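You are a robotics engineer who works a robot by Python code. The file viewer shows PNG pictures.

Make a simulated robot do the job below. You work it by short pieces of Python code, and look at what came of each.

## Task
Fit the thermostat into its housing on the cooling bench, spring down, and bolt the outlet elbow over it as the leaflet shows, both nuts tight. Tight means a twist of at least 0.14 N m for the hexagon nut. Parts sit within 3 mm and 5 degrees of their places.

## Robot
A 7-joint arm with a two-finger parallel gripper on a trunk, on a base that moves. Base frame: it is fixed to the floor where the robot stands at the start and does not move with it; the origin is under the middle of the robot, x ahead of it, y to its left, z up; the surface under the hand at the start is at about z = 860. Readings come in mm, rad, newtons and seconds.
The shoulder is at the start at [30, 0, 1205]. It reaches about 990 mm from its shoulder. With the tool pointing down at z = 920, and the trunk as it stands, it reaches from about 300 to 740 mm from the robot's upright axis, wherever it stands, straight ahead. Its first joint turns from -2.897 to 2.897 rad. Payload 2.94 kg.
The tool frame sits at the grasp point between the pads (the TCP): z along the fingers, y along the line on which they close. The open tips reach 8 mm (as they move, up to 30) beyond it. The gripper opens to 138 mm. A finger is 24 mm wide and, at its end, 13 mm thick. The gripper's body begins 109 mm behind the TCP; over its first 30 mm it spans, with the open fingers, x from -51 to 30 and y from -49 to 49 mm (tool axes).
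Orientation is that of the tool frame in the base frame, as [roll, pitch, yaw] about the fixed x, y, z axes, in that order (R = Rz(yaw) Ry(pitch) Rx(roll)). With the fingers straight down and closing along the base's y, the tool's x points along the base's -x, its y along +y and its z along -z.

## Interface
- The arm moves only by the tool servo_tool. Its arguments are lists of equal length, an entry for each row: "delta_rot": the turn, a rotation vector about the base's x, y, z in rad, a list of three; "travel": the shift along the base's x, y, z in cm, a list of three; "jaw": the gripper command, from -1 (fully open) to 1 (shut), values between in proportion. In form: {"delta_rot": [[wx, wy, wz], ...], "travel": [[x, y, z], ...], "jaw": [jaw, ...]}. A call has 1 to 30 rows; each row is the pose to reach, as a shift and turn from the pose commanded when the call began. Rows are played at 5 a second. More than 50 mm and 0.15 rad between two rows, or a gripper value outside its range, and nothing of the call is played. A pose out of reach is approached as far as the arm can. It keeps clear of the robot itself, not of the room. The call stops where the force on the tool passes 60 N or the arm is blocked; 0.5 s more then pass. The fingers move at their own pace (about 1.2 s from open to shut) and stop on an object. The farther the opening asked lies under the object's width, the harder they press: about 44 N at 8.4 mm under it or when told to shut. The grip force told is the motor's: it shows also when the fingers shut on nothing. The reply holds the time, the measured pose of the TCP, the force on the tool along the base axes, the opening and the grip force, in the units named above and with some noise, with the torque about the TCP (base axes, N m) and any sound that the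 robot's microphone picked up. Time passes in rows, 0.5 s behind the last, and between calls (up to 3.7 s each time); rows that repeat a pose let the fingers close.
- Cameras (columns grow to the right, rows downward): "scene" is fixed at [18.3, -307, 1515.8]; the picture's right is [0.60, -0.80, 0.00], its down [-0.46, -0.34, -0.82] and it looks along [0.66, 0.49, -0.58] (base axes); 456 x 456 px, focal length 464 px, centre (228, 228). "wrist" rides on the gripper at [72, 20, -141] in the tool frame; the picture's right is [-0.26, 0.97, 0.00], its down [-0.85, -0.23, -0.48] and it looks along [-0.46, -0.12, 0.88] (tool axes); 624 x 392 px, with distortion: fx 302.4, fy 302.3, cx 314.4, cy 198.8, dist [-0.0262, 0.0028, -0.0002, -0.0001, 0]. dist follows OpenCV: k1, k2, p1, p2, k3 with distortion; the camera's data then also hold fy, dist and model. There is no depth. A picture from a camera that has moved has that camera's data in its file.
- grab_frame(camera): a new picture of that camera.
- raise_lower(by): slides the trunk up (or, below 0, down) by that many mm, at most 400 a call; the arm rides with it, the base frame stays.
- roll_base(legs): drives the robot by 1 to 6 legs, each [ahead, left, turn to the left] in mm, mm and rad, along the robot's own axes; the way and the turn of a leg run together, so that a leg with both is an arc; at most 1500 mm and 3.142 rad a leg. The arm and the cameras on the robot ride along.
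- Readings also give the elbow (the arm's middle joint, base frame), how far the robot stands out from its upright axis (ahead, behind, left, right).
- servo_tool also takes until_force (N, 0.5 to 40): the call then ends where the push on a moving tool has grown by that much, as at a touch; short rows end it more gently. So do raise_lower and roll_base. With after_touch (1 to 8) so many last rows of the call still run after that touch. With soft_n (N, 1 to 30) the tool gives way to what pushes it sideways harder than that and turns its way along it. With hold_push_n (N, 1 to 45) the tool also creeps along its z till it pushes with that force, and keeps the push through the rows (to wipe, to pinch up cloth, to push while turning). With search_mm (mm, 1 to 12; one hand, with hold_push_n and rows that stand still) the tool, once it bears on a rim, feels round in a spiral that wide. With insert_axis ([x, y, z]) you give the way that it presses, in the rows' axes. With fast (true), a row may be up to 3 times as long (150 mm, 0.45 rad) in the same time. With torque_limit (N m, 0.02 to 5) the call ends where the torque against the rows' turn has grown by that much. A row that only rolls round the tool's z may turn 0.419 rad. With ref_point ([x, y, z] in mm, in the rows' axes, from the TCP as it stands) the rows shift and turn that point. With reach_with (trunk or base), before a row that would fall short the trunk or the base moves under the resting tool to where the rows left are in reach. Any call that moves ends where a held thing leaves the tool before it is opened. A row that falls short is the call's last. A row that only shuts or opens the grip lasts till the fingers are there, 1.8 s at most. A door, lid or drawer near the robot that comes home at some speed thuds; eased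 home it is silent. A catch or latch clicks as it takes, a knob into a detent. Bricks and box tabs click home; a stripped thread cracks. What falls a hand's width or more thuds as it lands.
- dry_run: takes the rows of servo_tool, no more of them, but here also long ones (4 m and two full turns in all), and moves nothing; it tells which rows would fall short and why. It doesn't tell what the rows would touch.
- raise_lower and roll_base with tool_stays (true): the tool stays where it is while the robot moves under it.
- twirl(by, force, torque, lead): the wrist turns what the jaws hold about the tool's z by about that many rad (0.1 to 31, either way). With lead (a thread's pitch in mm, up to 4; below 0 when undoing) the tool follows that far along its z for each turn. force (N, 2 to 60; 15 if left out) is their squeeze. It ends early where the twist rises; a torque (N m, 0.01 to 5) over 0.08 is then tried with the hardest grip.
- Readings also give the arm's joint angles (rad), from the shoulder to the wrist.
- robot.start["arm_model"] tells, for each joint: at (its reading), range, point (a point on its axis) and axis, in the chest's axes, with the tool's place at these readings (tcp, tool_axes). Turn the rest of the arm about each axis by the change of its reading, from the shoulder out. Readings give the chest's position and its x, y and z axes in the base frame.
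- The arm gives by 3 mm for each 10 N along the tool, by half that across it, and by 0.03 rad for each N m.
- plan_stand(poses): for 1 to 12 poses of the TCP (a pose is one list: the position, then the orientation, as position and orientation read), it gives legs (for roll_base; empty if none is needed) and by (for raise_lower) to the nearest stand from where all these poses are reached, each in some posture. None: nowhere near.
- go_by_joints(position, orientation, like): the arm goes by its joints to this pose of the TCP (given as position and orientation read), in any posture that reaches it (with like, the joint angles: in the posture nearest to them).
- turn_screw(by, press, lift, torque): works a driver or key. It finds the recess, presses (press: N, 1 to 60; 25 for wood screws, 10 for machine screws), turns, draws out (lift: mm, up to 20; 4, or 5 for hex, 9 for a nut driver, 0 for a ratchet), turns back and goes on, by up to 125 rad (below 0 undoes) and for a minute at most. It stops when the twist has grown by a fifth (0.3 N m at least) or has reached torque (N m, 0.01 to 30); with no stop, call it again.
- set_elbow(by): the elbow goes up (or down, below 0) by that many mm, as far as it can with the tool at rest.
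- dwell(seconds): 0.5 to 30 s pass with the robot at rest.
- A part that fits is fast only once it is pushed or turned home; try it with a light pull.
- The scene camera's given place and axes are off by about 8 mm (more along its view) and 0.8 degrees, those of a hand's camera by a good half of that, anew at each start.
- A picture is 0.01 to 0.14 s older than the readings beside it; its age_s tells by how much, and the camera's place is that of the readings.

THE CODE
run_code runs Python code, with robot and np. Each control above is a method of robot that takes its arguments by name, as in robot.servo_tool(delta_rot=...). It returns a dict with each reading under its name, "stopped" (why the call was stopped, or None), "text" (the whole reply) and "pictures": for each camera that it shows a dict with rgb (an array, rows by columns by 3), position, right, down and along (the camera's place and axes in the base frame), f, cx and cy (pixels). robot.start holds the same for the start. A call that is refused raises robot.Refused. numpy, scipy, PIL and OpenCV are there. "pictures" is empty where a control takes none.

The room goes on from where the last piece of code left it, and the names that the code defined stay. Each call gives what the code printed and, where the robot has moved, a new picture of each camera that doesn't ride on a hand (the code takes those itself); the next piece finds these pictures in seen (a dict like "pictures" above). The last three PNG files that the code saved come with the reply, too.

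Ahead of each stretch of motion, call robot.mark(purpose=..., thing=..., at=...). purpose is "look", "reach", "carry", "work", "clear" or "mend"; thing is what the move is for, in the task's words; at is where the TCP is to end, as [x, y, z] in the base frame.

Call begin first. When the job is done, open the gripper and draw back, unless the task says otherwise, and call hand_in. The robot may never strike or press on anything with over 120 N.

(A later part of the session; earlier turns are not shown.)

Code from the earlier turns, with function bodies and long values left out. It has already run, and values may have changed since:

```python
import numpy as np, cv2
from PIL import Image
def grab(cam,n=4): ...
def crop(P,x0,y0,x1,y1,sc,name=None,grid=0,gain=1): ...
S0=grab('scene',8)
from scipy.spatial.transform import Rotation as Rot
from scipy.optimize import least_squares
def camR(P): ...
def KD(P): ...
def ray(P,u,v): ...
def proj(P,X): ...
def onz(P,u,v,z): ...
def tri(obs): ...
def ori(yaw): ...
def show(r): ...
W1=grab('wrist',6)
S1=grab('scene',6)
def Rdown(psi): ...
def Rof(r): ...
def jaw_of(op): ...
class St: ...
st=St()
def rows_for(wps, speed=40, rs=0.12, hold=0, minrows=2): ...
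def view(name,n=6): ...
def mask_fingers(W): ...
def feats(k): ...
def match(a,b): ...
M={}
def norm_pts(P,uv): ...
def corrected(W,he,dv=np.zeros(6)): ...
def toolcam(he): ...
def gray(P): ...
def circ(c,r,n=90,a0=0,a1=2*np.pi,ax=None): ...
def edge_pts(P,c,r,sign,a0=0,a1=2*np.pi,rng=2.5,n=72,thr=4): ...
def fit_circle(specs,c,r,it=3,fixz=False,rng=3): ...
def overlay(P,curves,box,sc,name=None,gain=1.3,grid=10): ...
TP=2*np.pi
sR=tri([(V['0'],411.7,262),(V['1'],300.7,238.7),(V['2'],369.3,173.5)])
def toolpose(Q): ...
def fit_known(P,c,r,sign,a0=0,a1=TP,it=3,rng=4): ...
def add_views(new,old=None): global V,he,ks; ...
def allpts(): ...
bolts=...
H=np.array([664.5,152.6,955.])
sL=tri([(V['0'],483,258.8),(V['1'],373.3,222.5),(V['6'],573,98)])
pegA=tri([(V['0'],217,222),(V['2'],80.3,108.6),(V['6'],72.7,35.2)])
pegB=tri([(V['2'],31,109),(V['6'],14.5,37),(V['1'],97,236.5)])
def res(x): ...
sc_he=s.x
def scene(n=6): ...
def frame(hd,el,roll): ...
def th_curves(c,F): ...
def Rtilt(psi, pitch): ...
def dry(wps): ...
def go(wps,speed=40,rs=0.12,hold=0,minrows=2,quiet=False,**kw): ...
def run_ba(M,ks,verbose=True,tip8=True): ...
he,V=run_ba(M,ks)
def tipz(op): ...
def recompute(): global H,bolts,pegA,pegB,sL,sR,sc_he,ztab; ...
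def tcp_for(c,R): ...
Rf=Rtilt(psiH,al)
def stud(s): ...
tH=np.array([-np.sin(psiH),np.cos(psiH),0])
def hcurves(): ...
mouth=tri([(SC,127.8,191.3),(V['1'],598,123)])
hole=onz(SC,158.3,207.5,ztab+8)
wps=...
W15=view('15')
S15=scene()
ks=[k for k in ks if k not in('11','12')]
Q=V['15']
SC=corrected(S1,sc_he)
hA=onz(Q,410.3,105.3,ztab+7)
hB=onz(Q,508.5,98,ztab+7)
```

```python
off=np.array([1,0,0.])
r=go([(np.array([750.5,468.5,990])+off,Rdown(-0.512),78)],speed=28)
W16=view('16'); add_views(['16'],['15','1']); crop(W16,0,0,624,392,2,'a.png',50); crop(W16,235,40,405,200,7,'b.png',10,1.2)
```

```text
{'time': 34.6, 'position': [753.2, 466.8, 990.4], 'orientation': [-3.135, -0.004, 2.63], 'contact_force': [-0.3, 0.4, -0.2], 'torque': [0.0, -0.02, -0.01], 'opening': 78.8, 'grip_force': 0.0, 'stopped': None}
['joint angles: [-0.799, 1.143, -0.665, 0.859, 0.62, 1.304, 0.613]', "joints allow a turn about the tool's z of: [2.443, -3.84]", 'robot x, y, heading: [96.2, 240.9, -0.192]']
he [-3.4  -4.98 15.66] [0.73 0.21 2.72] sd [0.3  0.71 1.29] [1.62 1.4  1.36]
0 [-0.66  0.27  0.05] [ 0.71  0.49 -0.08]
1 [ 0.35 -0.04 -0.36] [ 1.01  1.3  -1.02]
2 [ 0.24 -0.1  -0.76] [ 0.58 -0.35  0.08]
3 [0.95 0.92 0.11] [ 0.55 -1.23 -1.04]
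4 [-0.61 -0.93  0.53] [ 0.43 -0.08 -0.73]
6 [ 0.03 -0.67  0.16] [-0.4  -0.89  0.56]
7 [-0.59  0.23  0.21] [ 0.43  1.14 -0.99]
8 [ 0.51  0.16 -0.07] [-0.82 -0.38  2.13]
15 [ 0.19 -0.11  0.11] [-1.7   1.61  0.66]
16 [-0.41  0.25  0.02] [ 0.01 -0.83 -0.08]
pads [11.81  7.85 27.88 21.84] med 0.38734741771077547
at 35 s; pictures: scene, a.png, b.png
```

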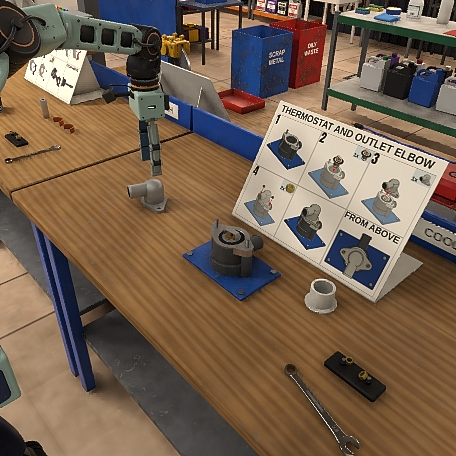

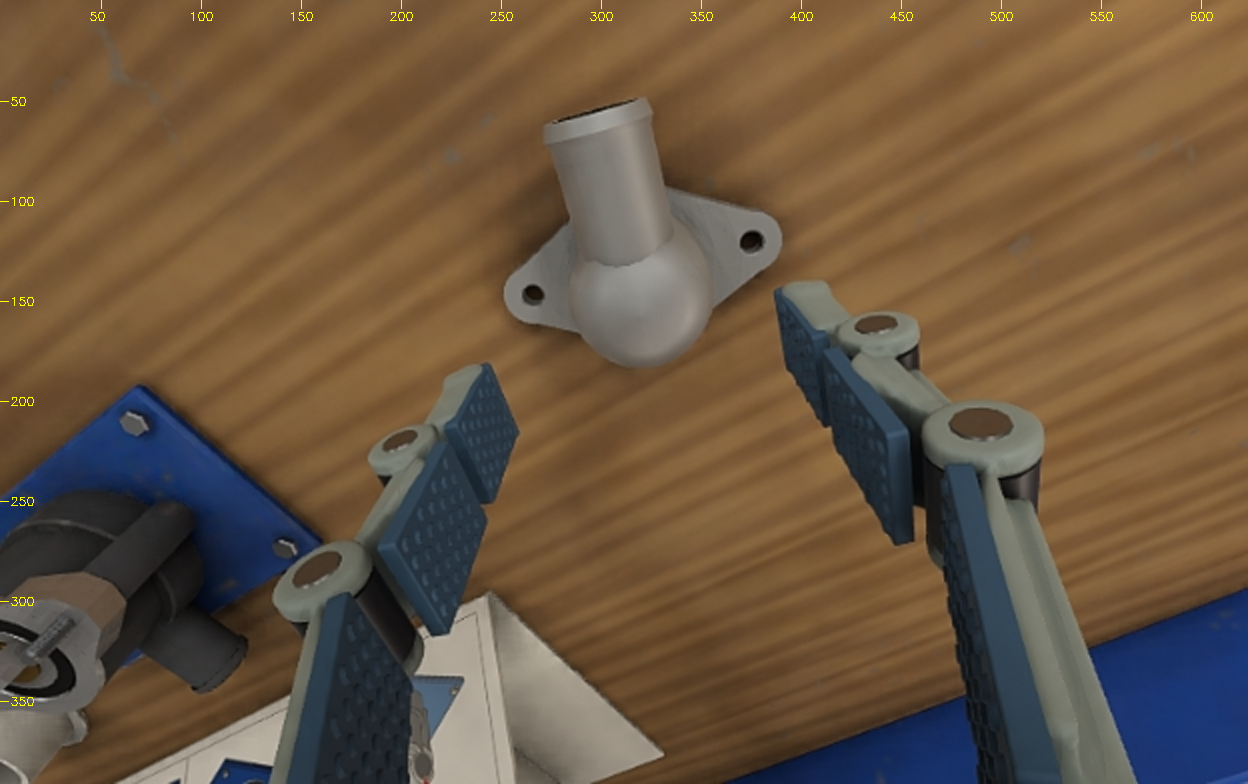

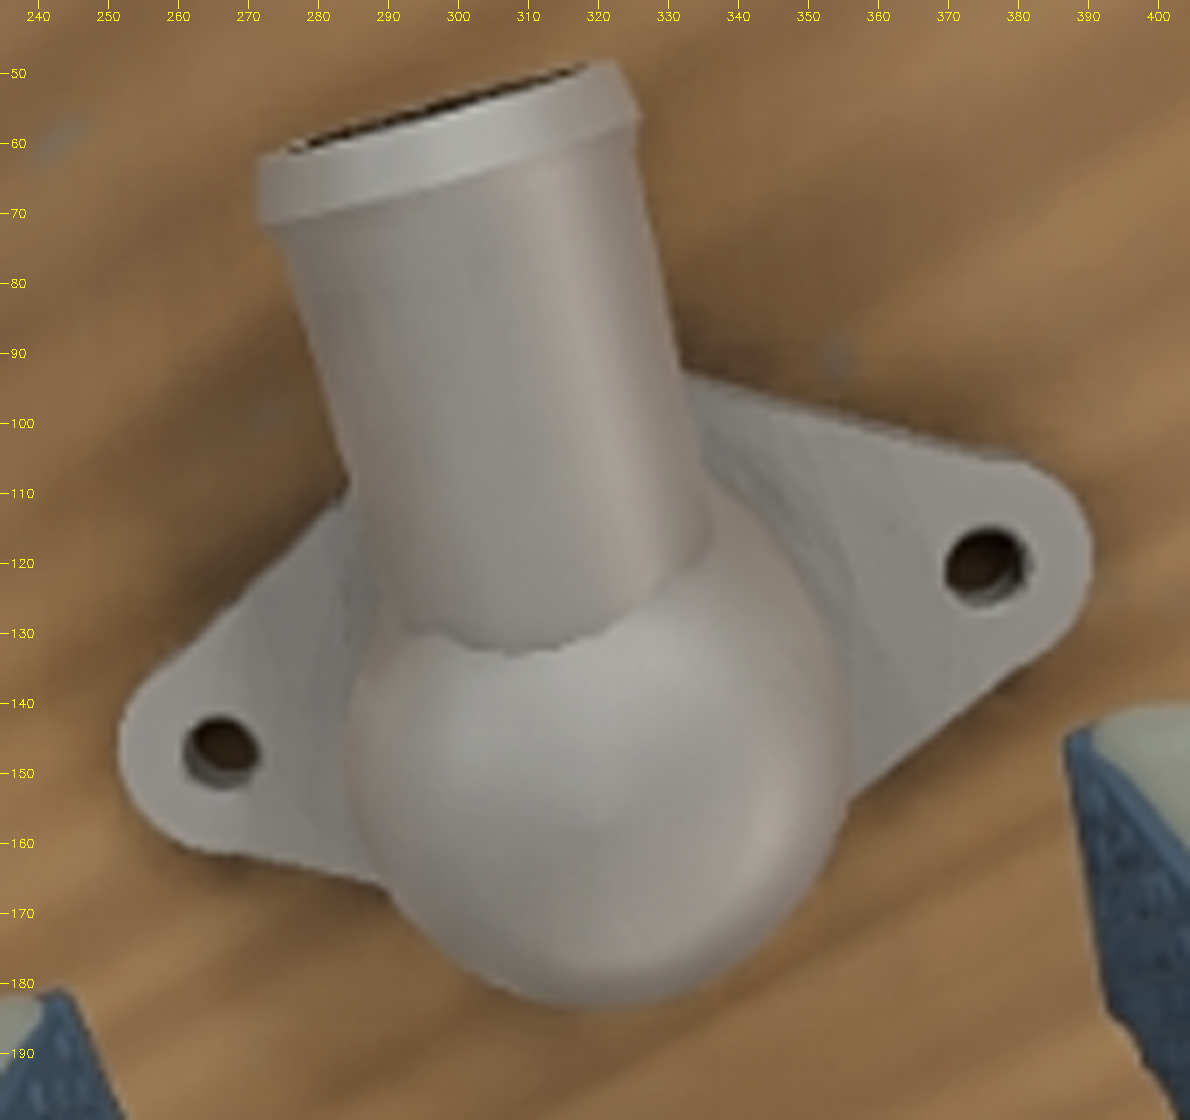

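```python
Q=V['16']
hA=fit_circle([(V['16'],1,0,TP),(V['15'],1,0,TP)],onz(Q,266.3,147,866),4.7,rng=2); print(hA)
zf=hA[0][2]
hA=fit_circle([(V['16'],1,0,TP)],onz(Q,266.3,147,zf),4.7,rng=2,fixz=True);hB=fit_circle([(V['16'],1,0,TP)],onz(Q,375.6,120.4,zf),4.7,rng=2,fixz=True); print(hA,hB)
hA,hB=hA[0],hB[0]; E=(hA+hB)/2; psiE=np.arctan2(*(hB-hA)[1::-1])-np.pi/2; print(E,psiE,np.linalg.norm(hA-hB))
def dome(E,prof): return [circ([E[0],E[1],ztab+z],r) for z,r in prof]
prof=[(7,27),(25,26),(43,25),(55,22),(62,15)]
a=overlay(V['16'],dome(E,prof),(250,85,395,195),5); b=overlay(V['15'],dome(E,prof),(385,45,530,155),5)
SC=corrected(S1,sc_he); c_=overlay(SC,dome(E,prof),(122,172,177,214),13); d_=overlay(V['1'],dome(E,prof),(520,120,623,198),7)
Image.fromarray(np.vstack([np.hstack([a,b]),np.hstack([c_,d_,np.zeros((546,14,3),np.uint8)])])).save('a.png')
```

```text
(array([726.98, 426.17, 869.7 ]), np.float64(4.6364604765894875), np.float64(0.08687215376192148), [72, 72])
(array([726.92, 426.19, 869.7 ]), np.float64(4.593837655661224), np.float64(0.08550386656858411), [72]) (array([774.13, 506.38, 869.7 ]), np.float64(4.6191157886442), np.float64(0.07949893895943605), [72])
[750.53 466.28 869.7 ] -0.5320889018879913 93.05761107562442
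at 35 s; pictures: a.png
```

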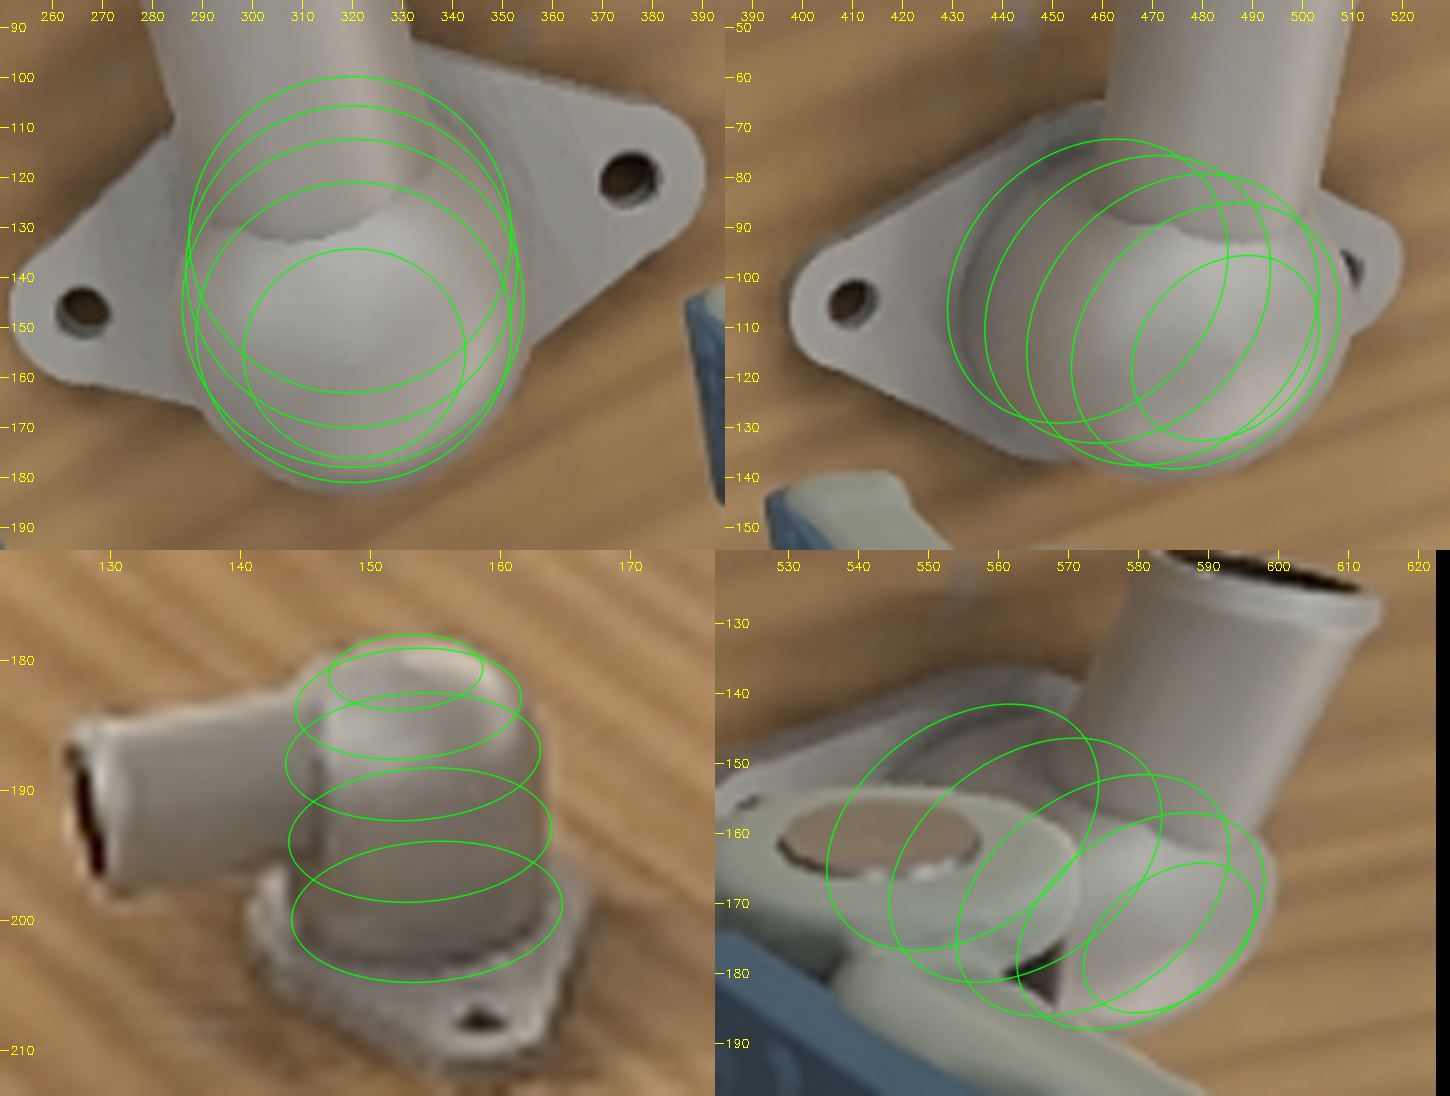

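```python
def holes(Q,uvA,uvB,z,sp=94.2):
    for it in range(3):
        A=fit_circle([(Q,1,0,TP)],onz(Q,*uvA,z),4.65,rng=2,fixz=True)[0];B=fit_circle([(Q,1,0,TP)],onz(Q,*uvB,z),4.65,rng=2,fixz=True)[0]
        z=Q['position'][2]-(Q['position'][2]-z)*sp/np.linalg.norm(A-B)
    return A,B
hA,hB=holes(V['16'],(266.3,147),(375.6,120.4),867); E=(hA+hB)/2; psiE=np.arctan2(*(hB-hA)[1::-1])-np.pi/2
p,R=toolpose(V['16']); yaw_t=np.arctan2(R[1,1],R[0,1])-np.pi/2; print(E,psiE,p,yaw_t)
off=st.p-p; g=np.array([E[0],E[1],E[2]+16+28.3]); Re=Rdown(-0.512+(psiE-yaw_t))
robot.mark(purpose='reach',thing='outlet elbow',at=g.tolist())
r=go([(g+off+[0,0,45],Re,74),(g+off,Re,66)],speed=18,until_force=6)
W17=view('17'); Q=corrected(W17,he); crop(W17,200,60,440,250,5,'a.png',10,1.2)
print(proj(Q,[hA,hB]),toolpose(Q)[0],g)
```

```text
[751.19 465.69 866.69] -0.5320609664251232 [749.57 465.59 990.08] -0.5129226624654832
{'time': 38.3, 'position': [753.1, 467.5, 911.6], 'orientation': [-3.139, -0.003, 2.611], 'contact_force': [-0.2, 0.1, 0.3], 'torque': [0.0, 0.01, -0.03], 'opening': 65.8, 'grip_force': 0.2, 'stopped': None}
['joint angles: [-0.796, 1.26, -0.66, 0.867, 0.681, 1.192, 0.607]', "joints allow a turn about the tool's z of: [2.443, -4.014]", 'robot x, y, heading: [96.2, 240.9, -0.192]']
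[[245.76 188.99]
 [396.06 151.32]] [751.08 466.1  910.86] [751.19 465.69 910.99]
at 38 s; pictures: scene, a.png
```

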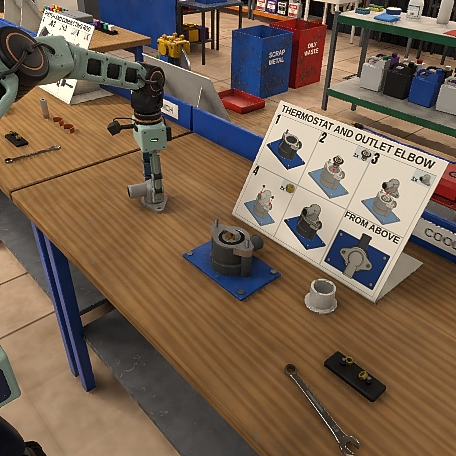

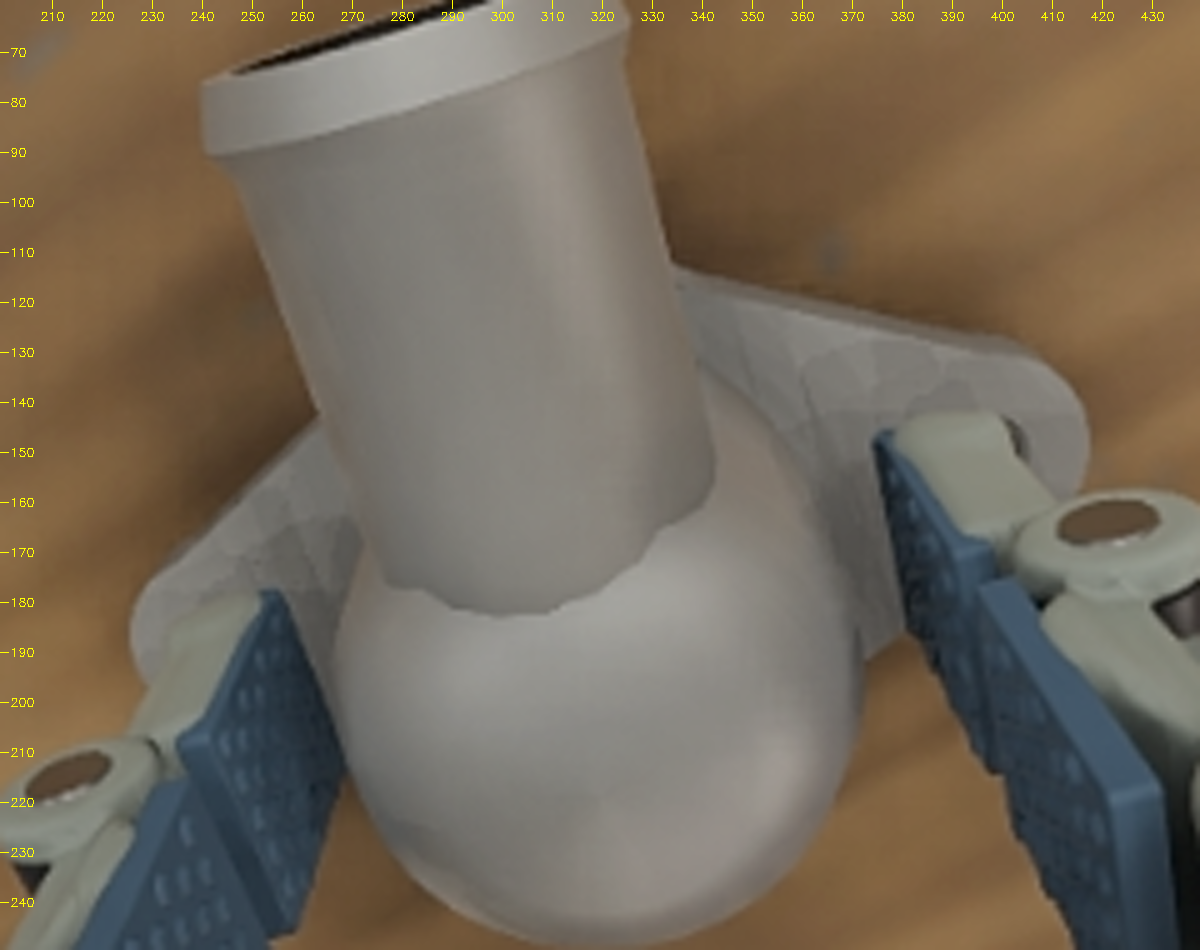

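```python
r=go([(st.p,Re,42)],minrows=1,hold=1)
W18=view('18',4)
robot.mark(purpose='carry',thing='outlet elbow',at=[665,152.5,991])
if 47<r['opening']<55:
    r=go([(st.p+[0,-2,22],Re,42)],speed=11)
    W19=view('19')
    Image.fromarray(np.vstack([crop(W18,210,110,430,230,6,None,10,1.3),crop(W19,210,110,430,230,6,None,10,1.3)])).save('a.png')
else: crop(W18,210,110,430,230,6,'a.png',10,1.3)
```

```text
{'time': 39.2, 'position': [752.4, 468.3, 911.9], 'orientation': [-3.139, -0.003, 2.611], 'contact_force': [0.6, 0.8, 0.0], 'torque': [-0.08, -0.01, -0.01], 'opening': 52.4, 'grip_force': 43.6, 'stopped': None}
['mean force: [-0.38, 0.18, 0.03]', 'joint angles: [-0.798, 1.26, -0.66, 0.869, 0.681, 1.19, 0.607]', "joints allow a turn about the tool's z of: [2.443, -4.014]", 'robot x, y, heading: [96.2, 240.9, -0.192]']
{'time': 40.6, 'position': [752.9, 465.3, 931.6], 'orientation': [-3.139, -0.003, 2.611], 'contact_force': [0.0, 0.2, -1.8], 'torque': [0.01, -0.01, -0.01], 'opening': 52.4, 'grip_force': 43.6, 'stopped': None}
['joint angles: [-0.801, 1.223, -0.663, 0.881, 0.667, 1.213, 0.607]', "joints allow a turn about the tool's z of: [2.443, -4.014]", 'robot x, y, heading: [96.2, 240.9, -0.192]']
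at 41 s; pictures: scene, a.png
```

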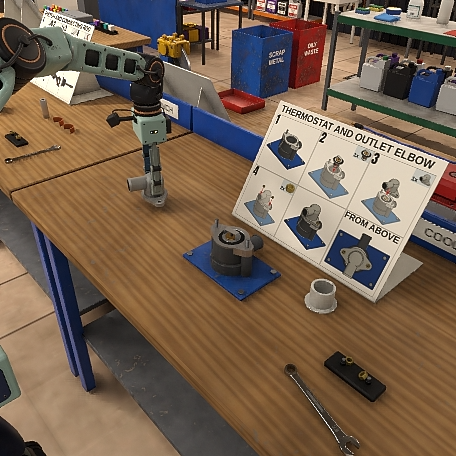

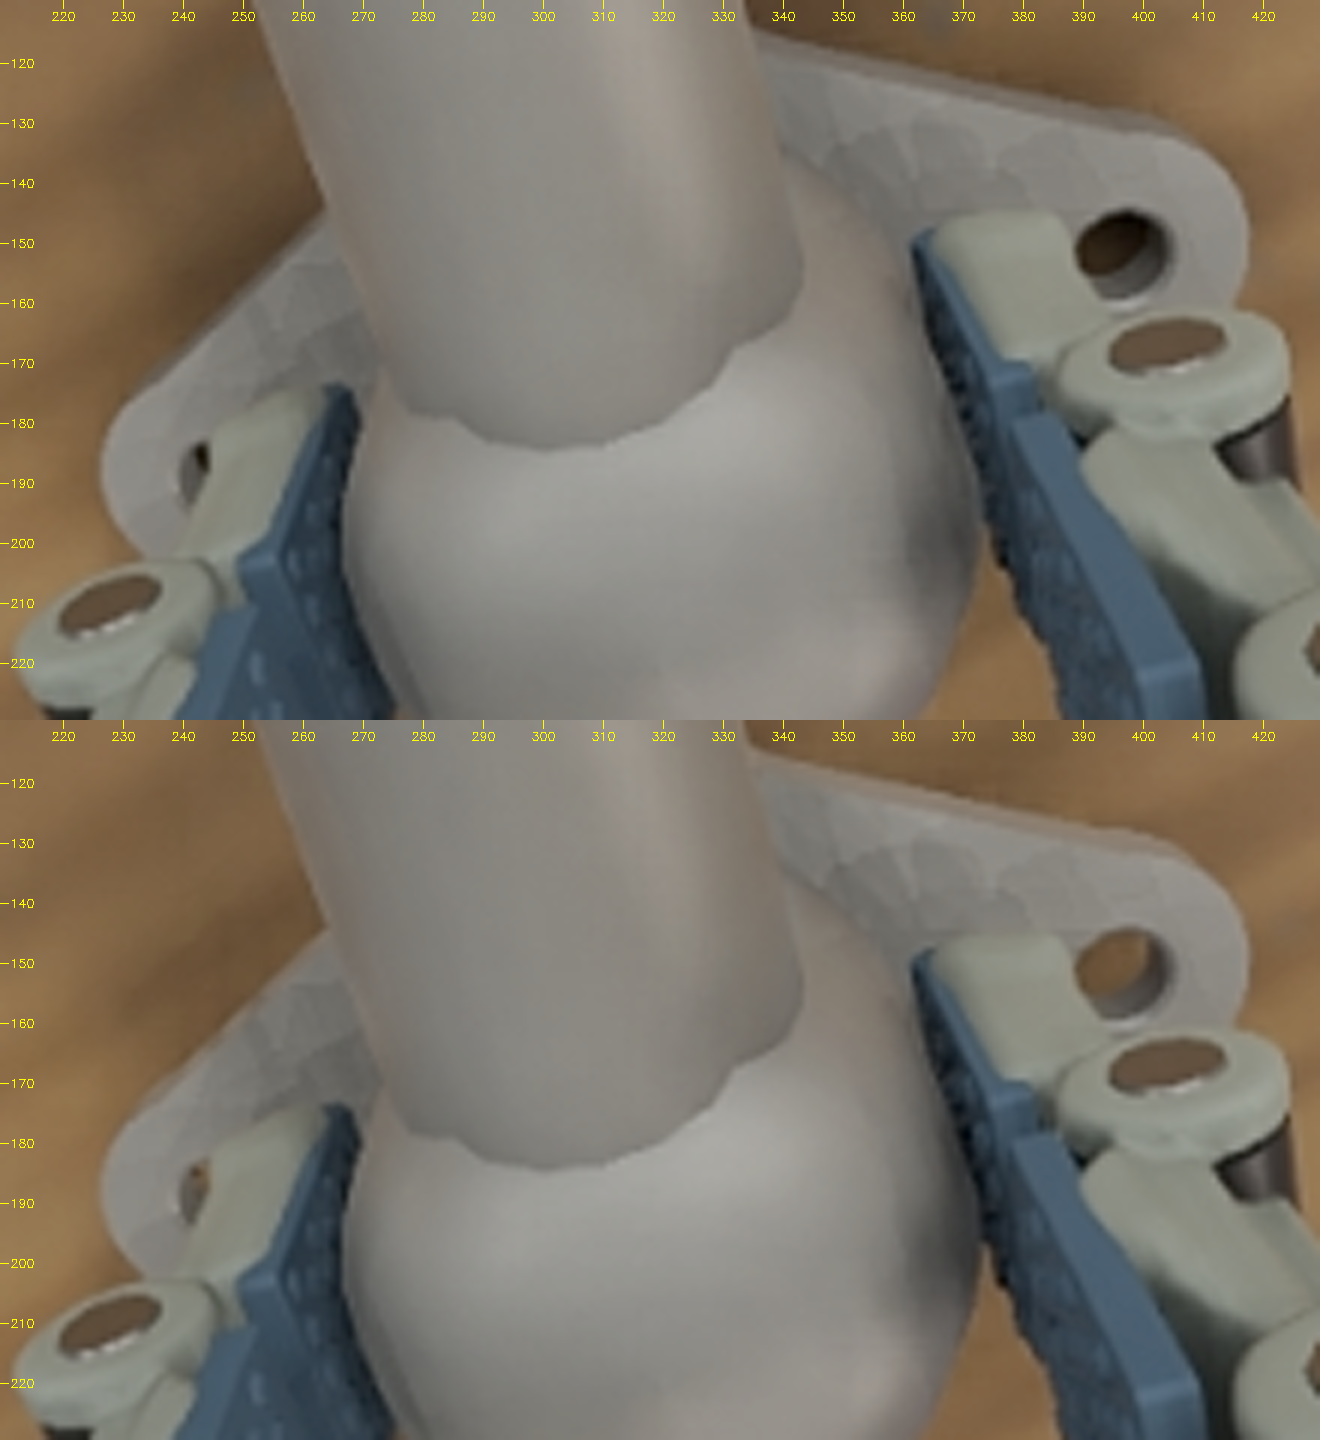

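```python
recompute()
T=dict(toolcam(he)); T['rgb']=W19['rgb']
def ontool(u,v,z): 
    o,d=ray(T,u,v); return o+d*(z-o[2])/d[2]
hRt=fit_circle([(T,1,0,TP)],ontool(396.8,151.6,44.3),4.65,rng=2,fixz=True); print(hRt)
hLt=ontool(247,189.3,44.3); print(hLt,np.linalg.norm(hLt-hRt[0]))
# outer ends of the flange as a check
eR=fit_circle([(T,-1,.3,1.9)],hRt[0],12.3,rng=2,fixz=True); eL=fit_circle([(T,-1,-2.4,-.4)],hLt,12.3,rng=2,fixz=True); print(eR,eL)
hRt=hRt[0]; et=(hRt+hLt)/2; dpsi=np.arctan2((hRt-hLt)[0],(hRt-hLt)[1]); print(et,dpsi)
psiH=np.arctan2(*(sL-sR)[1::-1])-np.pi/2; print(psiH,(sL+sR)/2,H)
overlay(T,[circ(hRt,4.65),circ(hLt,4.65),circ(hRt,12.3),circ(hLt,12.3)],(210,110,430,230),6,'a.png')
```

```text
tab 859.0601307188608 H [665.13 152.49 938.94] 37.95078641688112 (array([665.3 , 152.54, 933.38]), np.float64(21.860900633716533), np.float64(0.1425769095557463), [72, 72, 68, 71]) sL [673.45 198.94 956.22] sR (array([655.88, 106.32, 955.88]), array([1.43, 0.45, 0.77, 1.05]))
[  35.35 -305.65 1509.08] 0.8138755769626584
(array([-0.93, 47.49, 44.3 ]), np.float64(4.743899370440514), np.float64(0.15250756213561), [72])
[ -0.94 -46.52  44.3 ] 94.01516137681476
(array([-1.27, 47.23, 44.3 ]), np.float64(12.38070900641805), np.float64(0.048347148169763265), [70]) (array([ -1.37, -47.09,  44.3 ]), np.float64(12.515393381620372), np.float64(0.022575483064795066), [61])
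[-0.93  0.49 44.3 ] 0.00010974309646923642
-0.1875629257833431 [664.66 152.63 956.05] [665.13 152.49 938.94]
at 41 s; pictures: a.png
```

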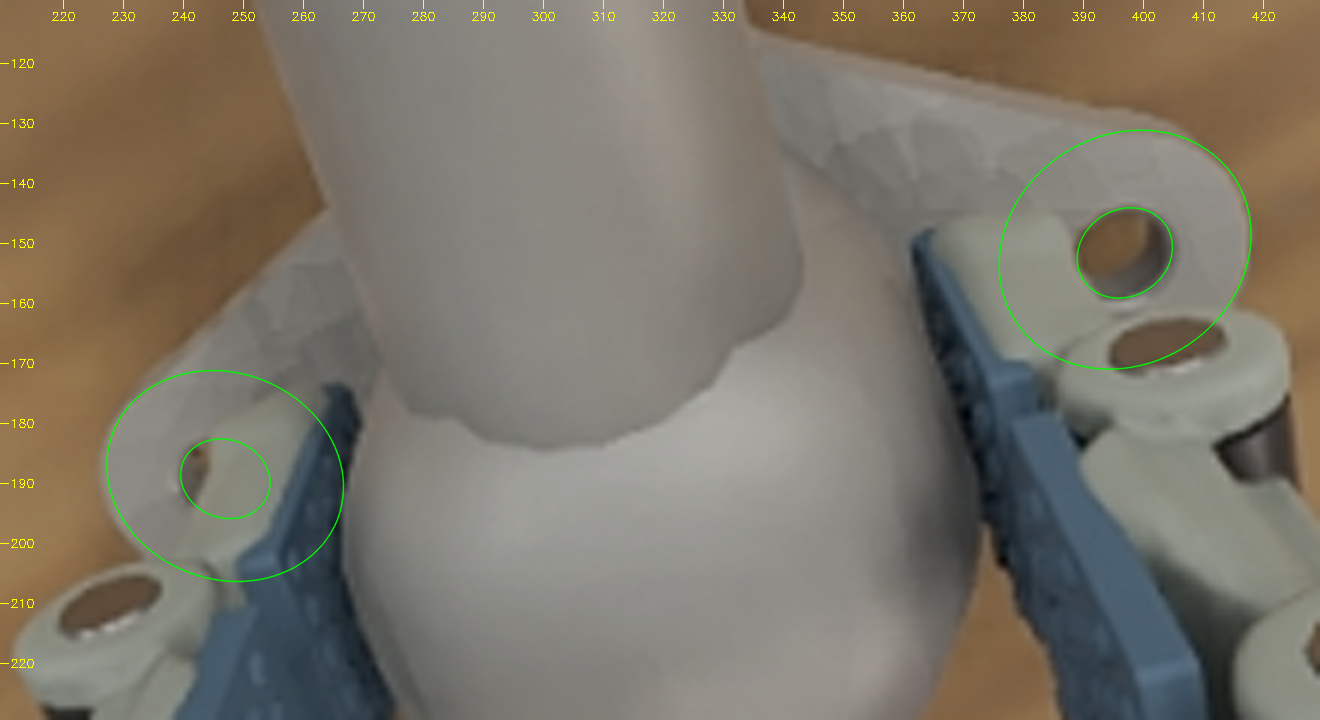

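```python
et=np.array([-1.0,0.35,44.3]); Rh=Rdown(psiH); off=np.array([1.2,0.3,0])
g=np.array([665.0,152.55,H[2]+8])-Rh@et; print(g)
robot.mark(purpose='carry',thing='outlet elbow',at=g.tolist())
r=go([([740,440,990],Rdown(-0.5),42),([700,300,1040],Rdown(-0.33),42),(g+off+[3,25,44],Rh,42),(g+off+[0,0,28],Rh,42)],speed=30)
W20=view('20'); add_views(['20'],['0','1','2','6','15','3']); crop(W20,0,0,624,392,2,'a.png',50)
Q=V['20']; p,R=toolpose(Q); print(p,Rot.from_matrix(R@Rh.T).as_rotvec()*1000, 'elbow',p+R@et,'H',H)
S20=scene(); crop(S20,195,180,275,265,12,'c.png',10,1.3)
```

```text
[663.95 152.39 991.24]
{'time': 44.0, 'position': [665.6, 152.8, 1017.7], 'orientation': [-3.138, -0.004, 2.955], 'contact_force': [-0.3, -0.1, -2.1], 'torque': [-0.03, -0.04, -0.03], 'opening': 52.4, 'grip_force': 44.2, 'stopped': None}
['joint angles: [-0.496, 0.764, -0.689, 1.543, 0.534, 1.033, -0.34]', "joints allow a turn about the tool's z of: [3.665, -3.665]", 'robot x, y, heading: [96.2, 240.9, -0.192]']
he [-3.43 -5.07 15.71] [0.51 0.4  2.94] sd [0.29 0.7  1.29] [1.57 1.34 1.33]
0 [-0.62  0.27  0.05] [ 0.54  0.69 -0.18]
1 [ 0.4  -0.01 -0.33] [ 0.89  1.51 -1.14]
2 [ 0.33 -0.18 -0.8 ] [ 0.44 -0.22  0.08]
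3 [0.87 0.89 0.12] [ 0.49 -1.24 -1.09]
4 [-0.66 -0.96  0.55] [ 0.38 -0.07 -0.74]
6 [-0.02 -0.73  0.19] [-0.45 -0.82  0.56]
7 [-0.63  0.19  0.25] [ 0.36  1.13 -0.96]
8 [ 0.49  0.13 -0.03] [-0.88 -0.35  2.13]
15 [ 0.03 -0.15  0.22] [-1.9   1.69  0.65]
16 [-0.46  0.26  0.05] [-0.06 -0.8  -0.05]
20 [ 0.25  0.3  -0.26] [ 0.95 -0.81  0.22]
pads [11.82  7.93 27.98 21.93] med 0.3942738959425926
[ 663.72  151.97 1018.79] [-3.32  2.4   0.4 ] elbow [664.66 151.98 974.49] H [665.13 152.49 938.94]
at 44 s; pictures: scene, a.png, c.png
```

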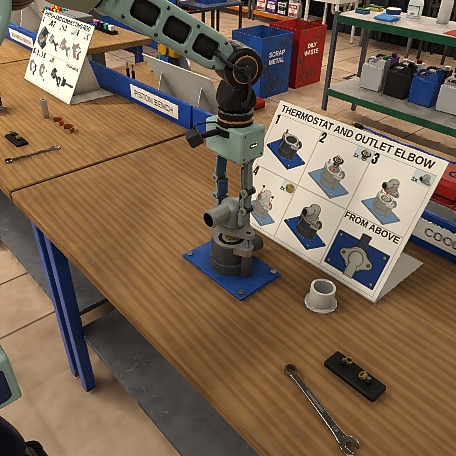

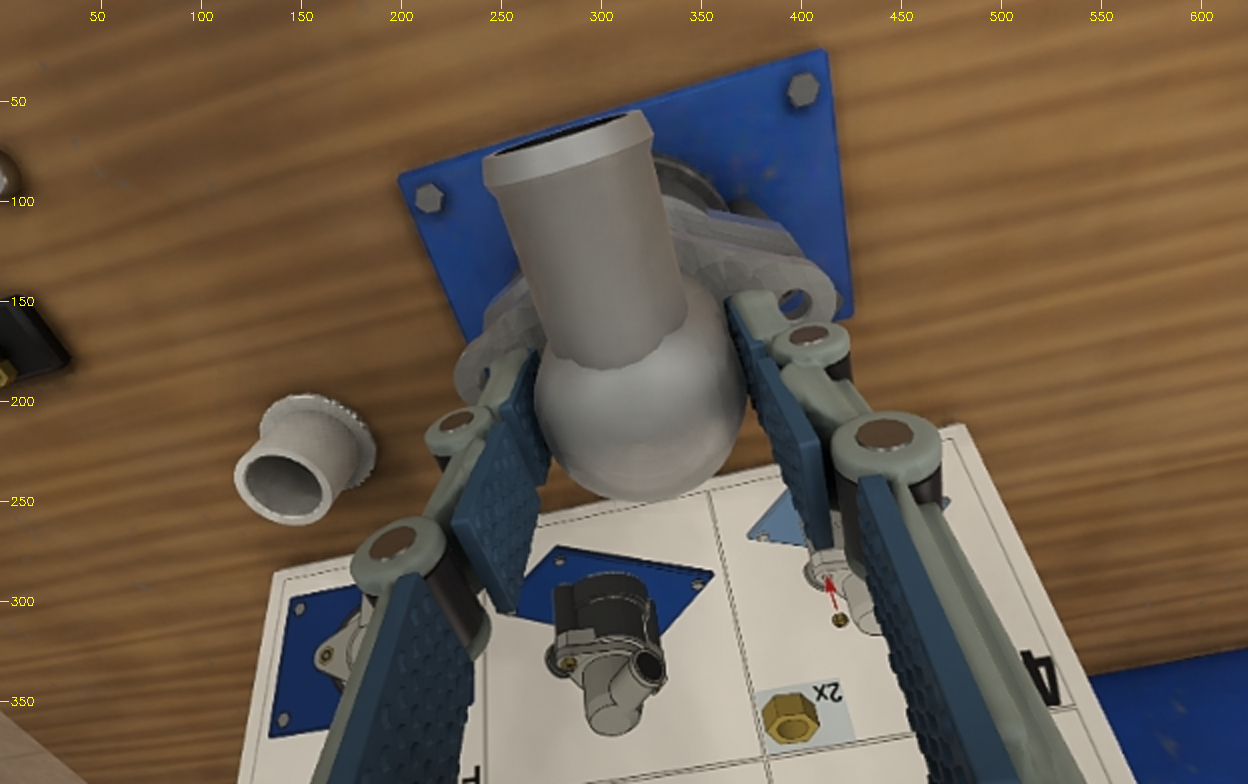

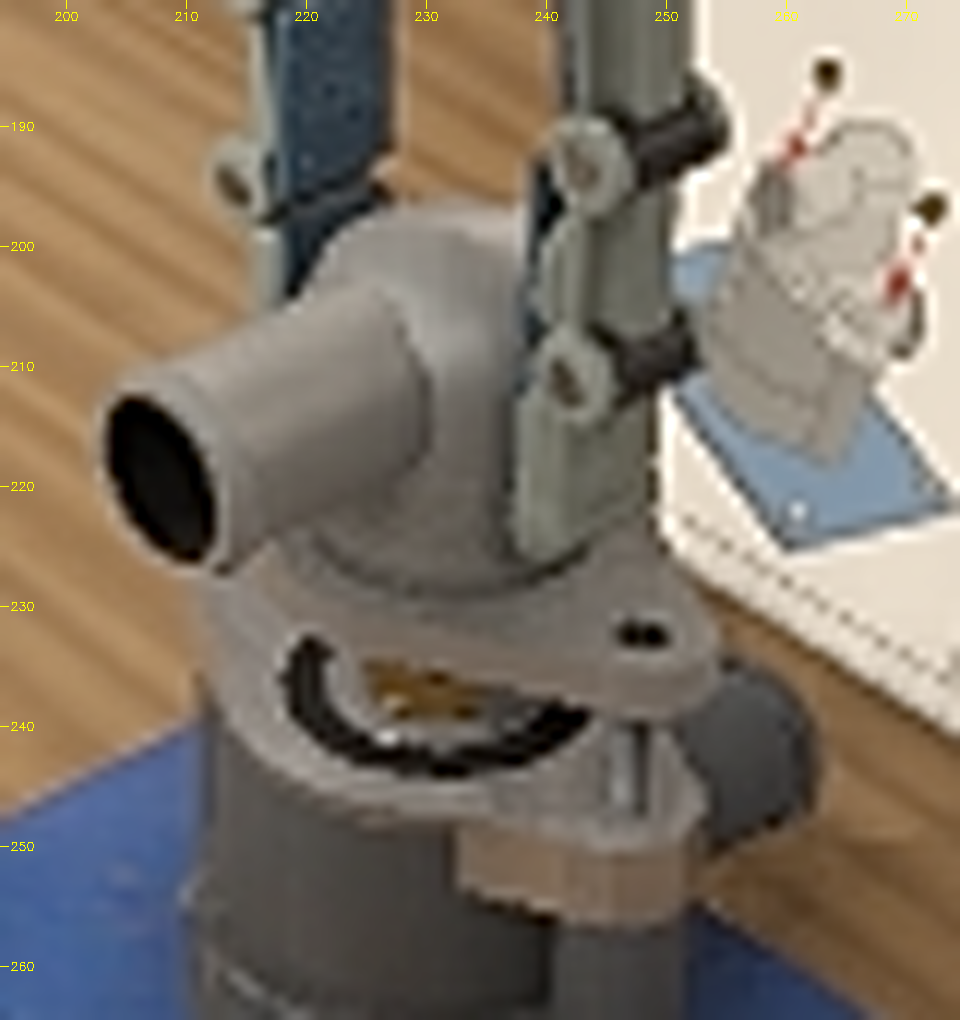

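```python
recompute(); Q=V['20']; p,R=toolpose(Q)
print(proj(Q,[bolts['nr'],bolts['nl']]),'seen (214.3,99),(401,44.5)')
d=np.r_[(H-(p+R@et))[:2],0]; print(d)
p0=st.p.copy(); z0=st.r['position'][2]
r=go([(p0+d+[0,0,-5],Rh,42),(p0+d+[0,0,-31],Rh,42)],speed=3,until_force=6)
print('went down',z0-r['position'][2])
W21=view('21'); crop(W21,200,80,440,230,5,'a.png',10,1.2)
S21=scene(); crop(S21,195,190,275,275,12,'c.png',10,1.3)
```

```text
tab 859.2155293740957 H [665.11 152.41 938.98] 37.95568626700735 (array([665.31, 152.49, 933.31]), np.float64(21.865144393048855), np.float64(0.15061420583263896), [72, 72, 68, 71]) sL [673.44 198.9  956.19] sR (array([655.86, 106.25, 955.86]), array([1.44, 0.5 , 0.83, 1.06]))
[  35.23 -305.7  1508.83] 0.8386651445719053
[[214.15  99.34]
 [401.57  44.75]] seen (214.3,99),(401,44.5)
[0.44 0.43 0.  ]
{'time': 47.3, 'position': [665.3, 152.5, 991.0], 'orientation': [-3.138, -0.004, 2.955], 'contact_force': [0.4, -0.3, -2.7], 'torque': [0.0, 0.0, -0.01], 'opening': 52.4, 'grip_force': 43.7, 'stopped': "stopped in row 13: the force on the tool changed by as much as was asked; the commanded pose now lies on the row's line, as far along as the tool got"}
['joint angles: [-0.478, 0.803, -0.66, 1.555, 0.555, 0.981, -0.354]', "joints allow a turn about the tool's z of: [3.665, -3.665]", 'robot x, y, heading: [96.2, 240.9, -0.192]', "stopped in row 13: the force on the tool changed by as much as was asked; the commanded pose now lies on the row's line, as far along as the tool got"]
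went down 26.700000000000045
at 47 s; pictures: scene, a.png, c.png
```

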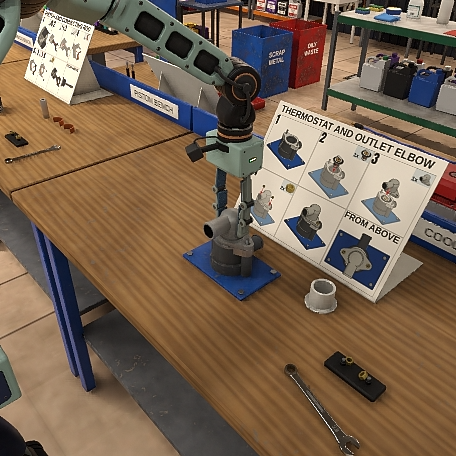

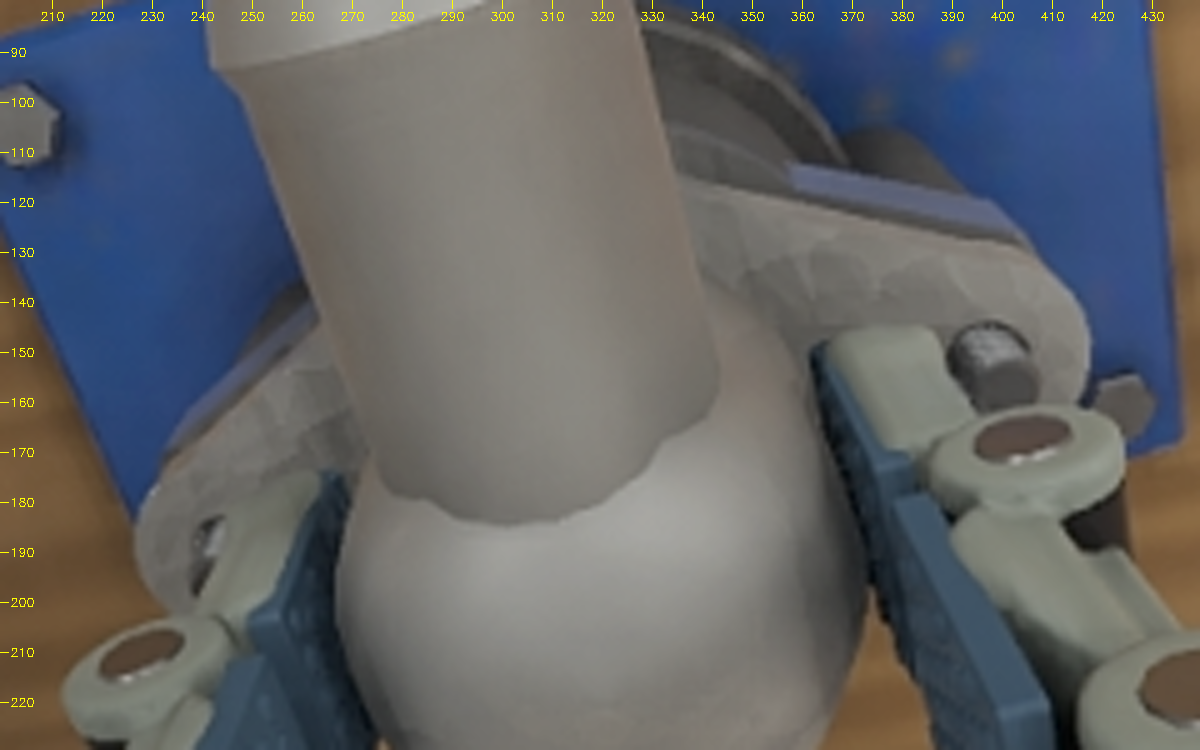

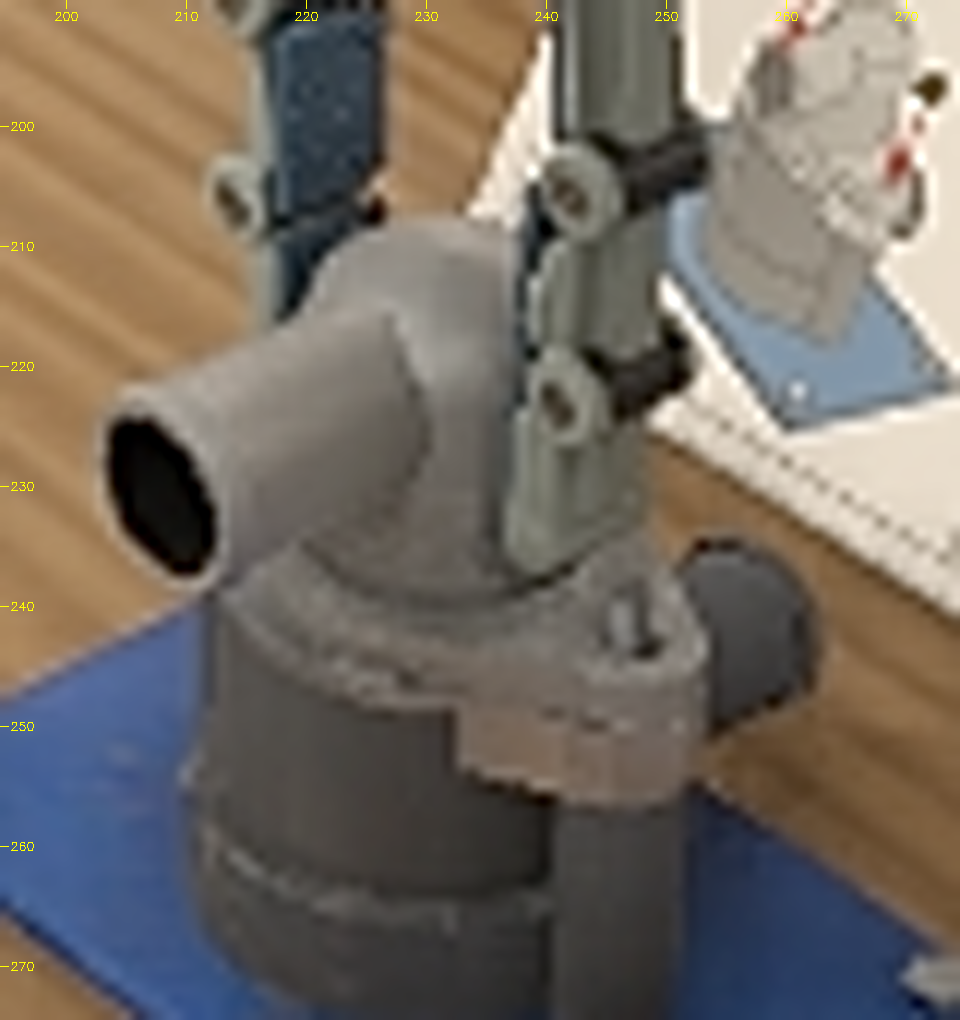

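```python
AF=13.; RC=AF/np.sqrt(3); NH=6.5
def nutR(x): return Rot.from_rotvec([x[3],x[4],0]).as_matrix()@Rot.from_euler('z',x[5]).as_matrix()
def hexpts(x,z=0,rc=None):
    a=np.arange(6)*np.pi/3; rc=rc or RC; return x[:3]+np.c_[rc*np.cos(a),rc*np.sin(a),z+0*a]@nutR(x).T
def nut_curves(x): return [hexpts(x),hexpts(x,-NH),circ(x[:3],3.8,24,ax=nutR(x))]
def fit_nut(obs,x0,free_r=True):
    def res(x):
        out=[]
        for P,pts in obs:
            uv=proj(P,hexpts(x,0,x[6])); pts=np.array(pts)
            i=np.argmin(np.linalg.norm(pts[:,None]-uv[None],axis=2),1); out.append((uv[i]-pts).ravel())
        return np.concatenate(out+[[(x[6]-RC)*(0.1 if free_r else 10)]])
    best=None
    for yaw in np.radians([0,15,30,45]):
        s=least_squares(res,np.r_[x0,0,0,yaw,RC],x_scale=[1,1,1,.1,.1,.1,1])
        if best is None or s.cost<best.cost: best=s
    return best.x,np.sqrt(2*best.cost/len(best.fun))
def describe(x):
    n=nutR(x)[:,2]; R=nutR(x)
    fl=[R@[np.cos(a),np.sin(a),0] for a in np.radians([30,90,150])]
    print('top',x[:3],'tilt',np.degrees(np.arccos(n[2])).round(1),'toward',np.degrees(np.arctan2(n[1],n[0])).round(1),'flats (heading,elev)',[(round(np.degrees(np.arctan2(f[1],f[0])),1),round(np.degrees(np.arcsin(f[2])),1)) for f in fl],x[6:])
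obsA=[(V['6'],[(74.5,40.3),(68.2,45.3),(71.3,55),(80.5,59.7),(87,55),(84,45)]),(V['2'],[(76,115),(78.3,123),(86,126.2),(91.5,122),(88.8,114.7)])]
obsB=[(V['6'],[(23,28.5),(34.3,27.3),(43.7,35.8),(42.5,45.5),(31.2,47.5),(22,38.5)]),(V['2'],[(38,103.3),(47.2,101.2),(55.3,106.8),(54.5,114.3),(45.5,116.8),(37,111)])]
xA,e=fit_nut(obsA,tri([(V['6'],77.5,50),(V['2'],83.7,118.5)])[0]); describe(xA);print(e)
xB,e=fit_nut(obsB,tri([(V['6'],32.7,37),(V['2'],46.3,109)])[0]); describe(xB);print(e)
print(pegA,pegB,ztab)
SC=corrected(S0,sc_he); cv=nut_curves(xA)+nut_curves(xB)
Image.fromarray(np.vstack([np.hstack([overlay(V['6'],cv,(5,15,105,70),8),overlay(SC,cv,(335,350,375,390),11)]),np.hstack([overlay(V['2'],cv,(10,85,110,140),8),overlay(V['1'],cv,(93,213,133,253),11)])])).save('a.png')
```

```text
top [ 574.57 -167.6   874.72] tilt 5.1 toward 107.7 flats (heading,elev) [(np.float64(79.2), np.float64(-4.4)), (np.float64(139.4), np.float64(-4.3)), (np.float64(-160.7), np.float64(0.1))] [7.72]
0.20083525008288275
top [ 557.67 -198.27  877.51] tilt 29.5 toward 91.4 flats (heading,elev) [(np.float64(53.8), np.float64(-24.1)), (np.float64(120.8), np.float64(-26.2)), (np.float64(178.0), np.float64(-1.9))] [8.01]
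0.3000928788677977
[ 564.13 -160.22  881.7 ] [ 554.88 -209.1   882.7 ] 859.2155293740957
at 47 s; pictures: a.png
```

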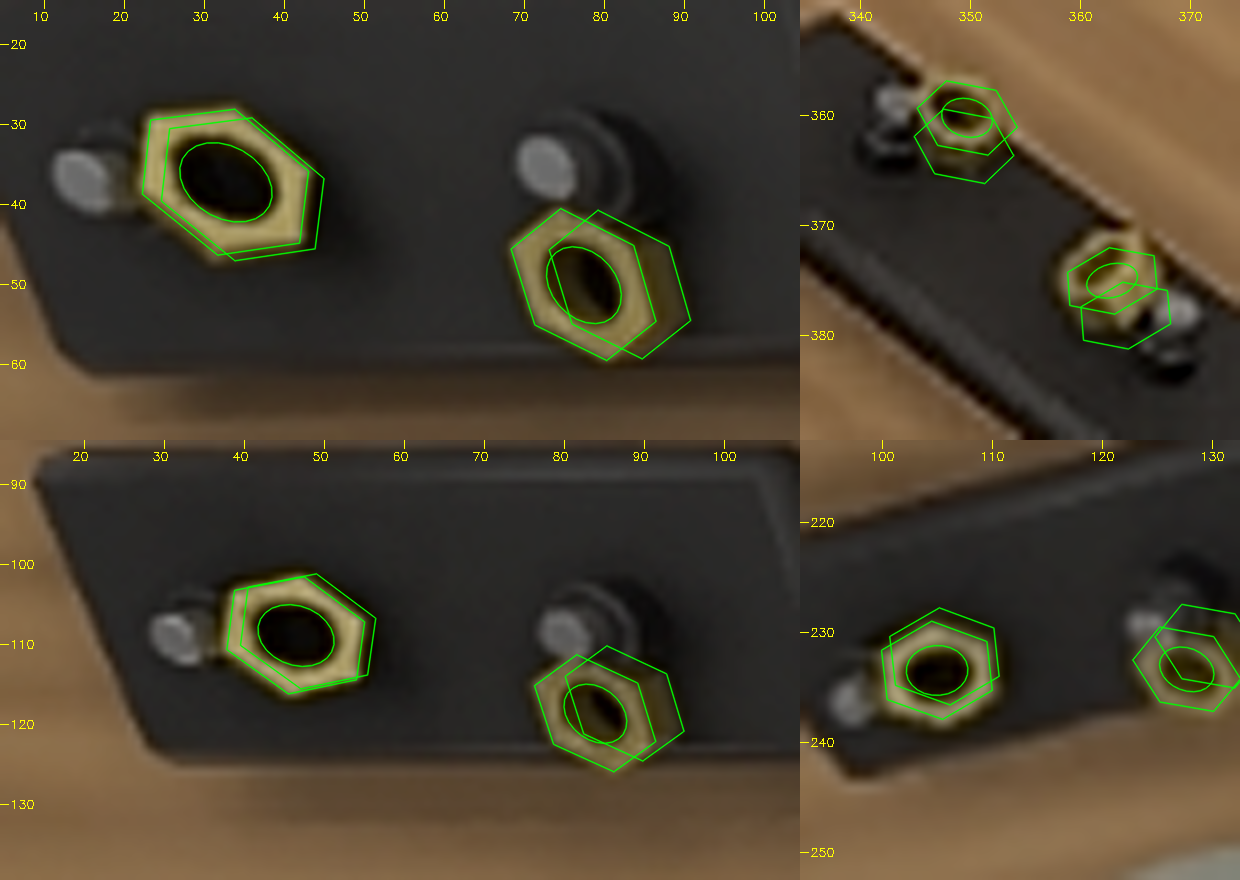

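```python
st.R=Rh
robot.mark(purpose='clear',thing='outlet elbow',at=[665,152,1045])
r=go([(st.p+[0,0,-0.8],Rh,42)],minrows=1,quiet=True); print(r['contact_force'])
r=go([(st.p,Rh,64)],minrows=1,quiet=True)
r=go([(st.p+[0,0,58],Rh,64)],speed=22)
W22=view('22'); crop(W22,210,30,430,210,6,'b.png',10,1.2)
robot.mark(purpose='reach',thing='hexagon nut',at=[581,-169,900])
Ra=Rdown(np.radians(-11))
r=go([([650,80,1050],Rh,55),([595,-130,975],Ra,36),([582,-169,945],Ra,34)],speed=32)
W23=view('23'); crop(W23,0,0,624,392,2,'a.png',50); crop(W23,235,90,365,190,10,'c.png',10,1.4)
```

```text
[-0.1, -0.9, 1.2]
{'time': 50.0, 'position': [666.4, 150.9, 1049.1], 'orientation': [-3.138, -0.004, 2.955], 'contact_force': [-0.6, -0.1, 0.5], 'torque': [0.02, -0.01, -0.01], 'opening': 64.5, 'grip_force': 0.1, 'stopped': None}
['joint angles: [-0.496, 0.719, -0.693, 1.517, 0.49, 1.089, -0.312]', "joints allow a turn about the tool's z of: [3.665, -3.665]", 'robot x, y, heading: [96.2, 240.9, -0.192]']
{'time': 53.5, 'position': [582.5, -170.7, 945.0], 'orientation': [-3.135, 0.001, 2.948], 'contact_force': [0.5, 0.3, 0.1], 'torque': [0.01, 0.01, -0.01], 'opening': 33.8, 'grip_force': 0.0, 'stopped': None}
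['joint angles: [0.194, 1.019, -0.611, 1.262, 0.6, 1.037, -0.874]', "joints allow a turn about the tool's z of: [4.014, -2.967]", 'robot x, y, heading: [96.2, 240.9, -0.192]']
at 54 s; pictures: scene, b.png, a.png, c.png
```

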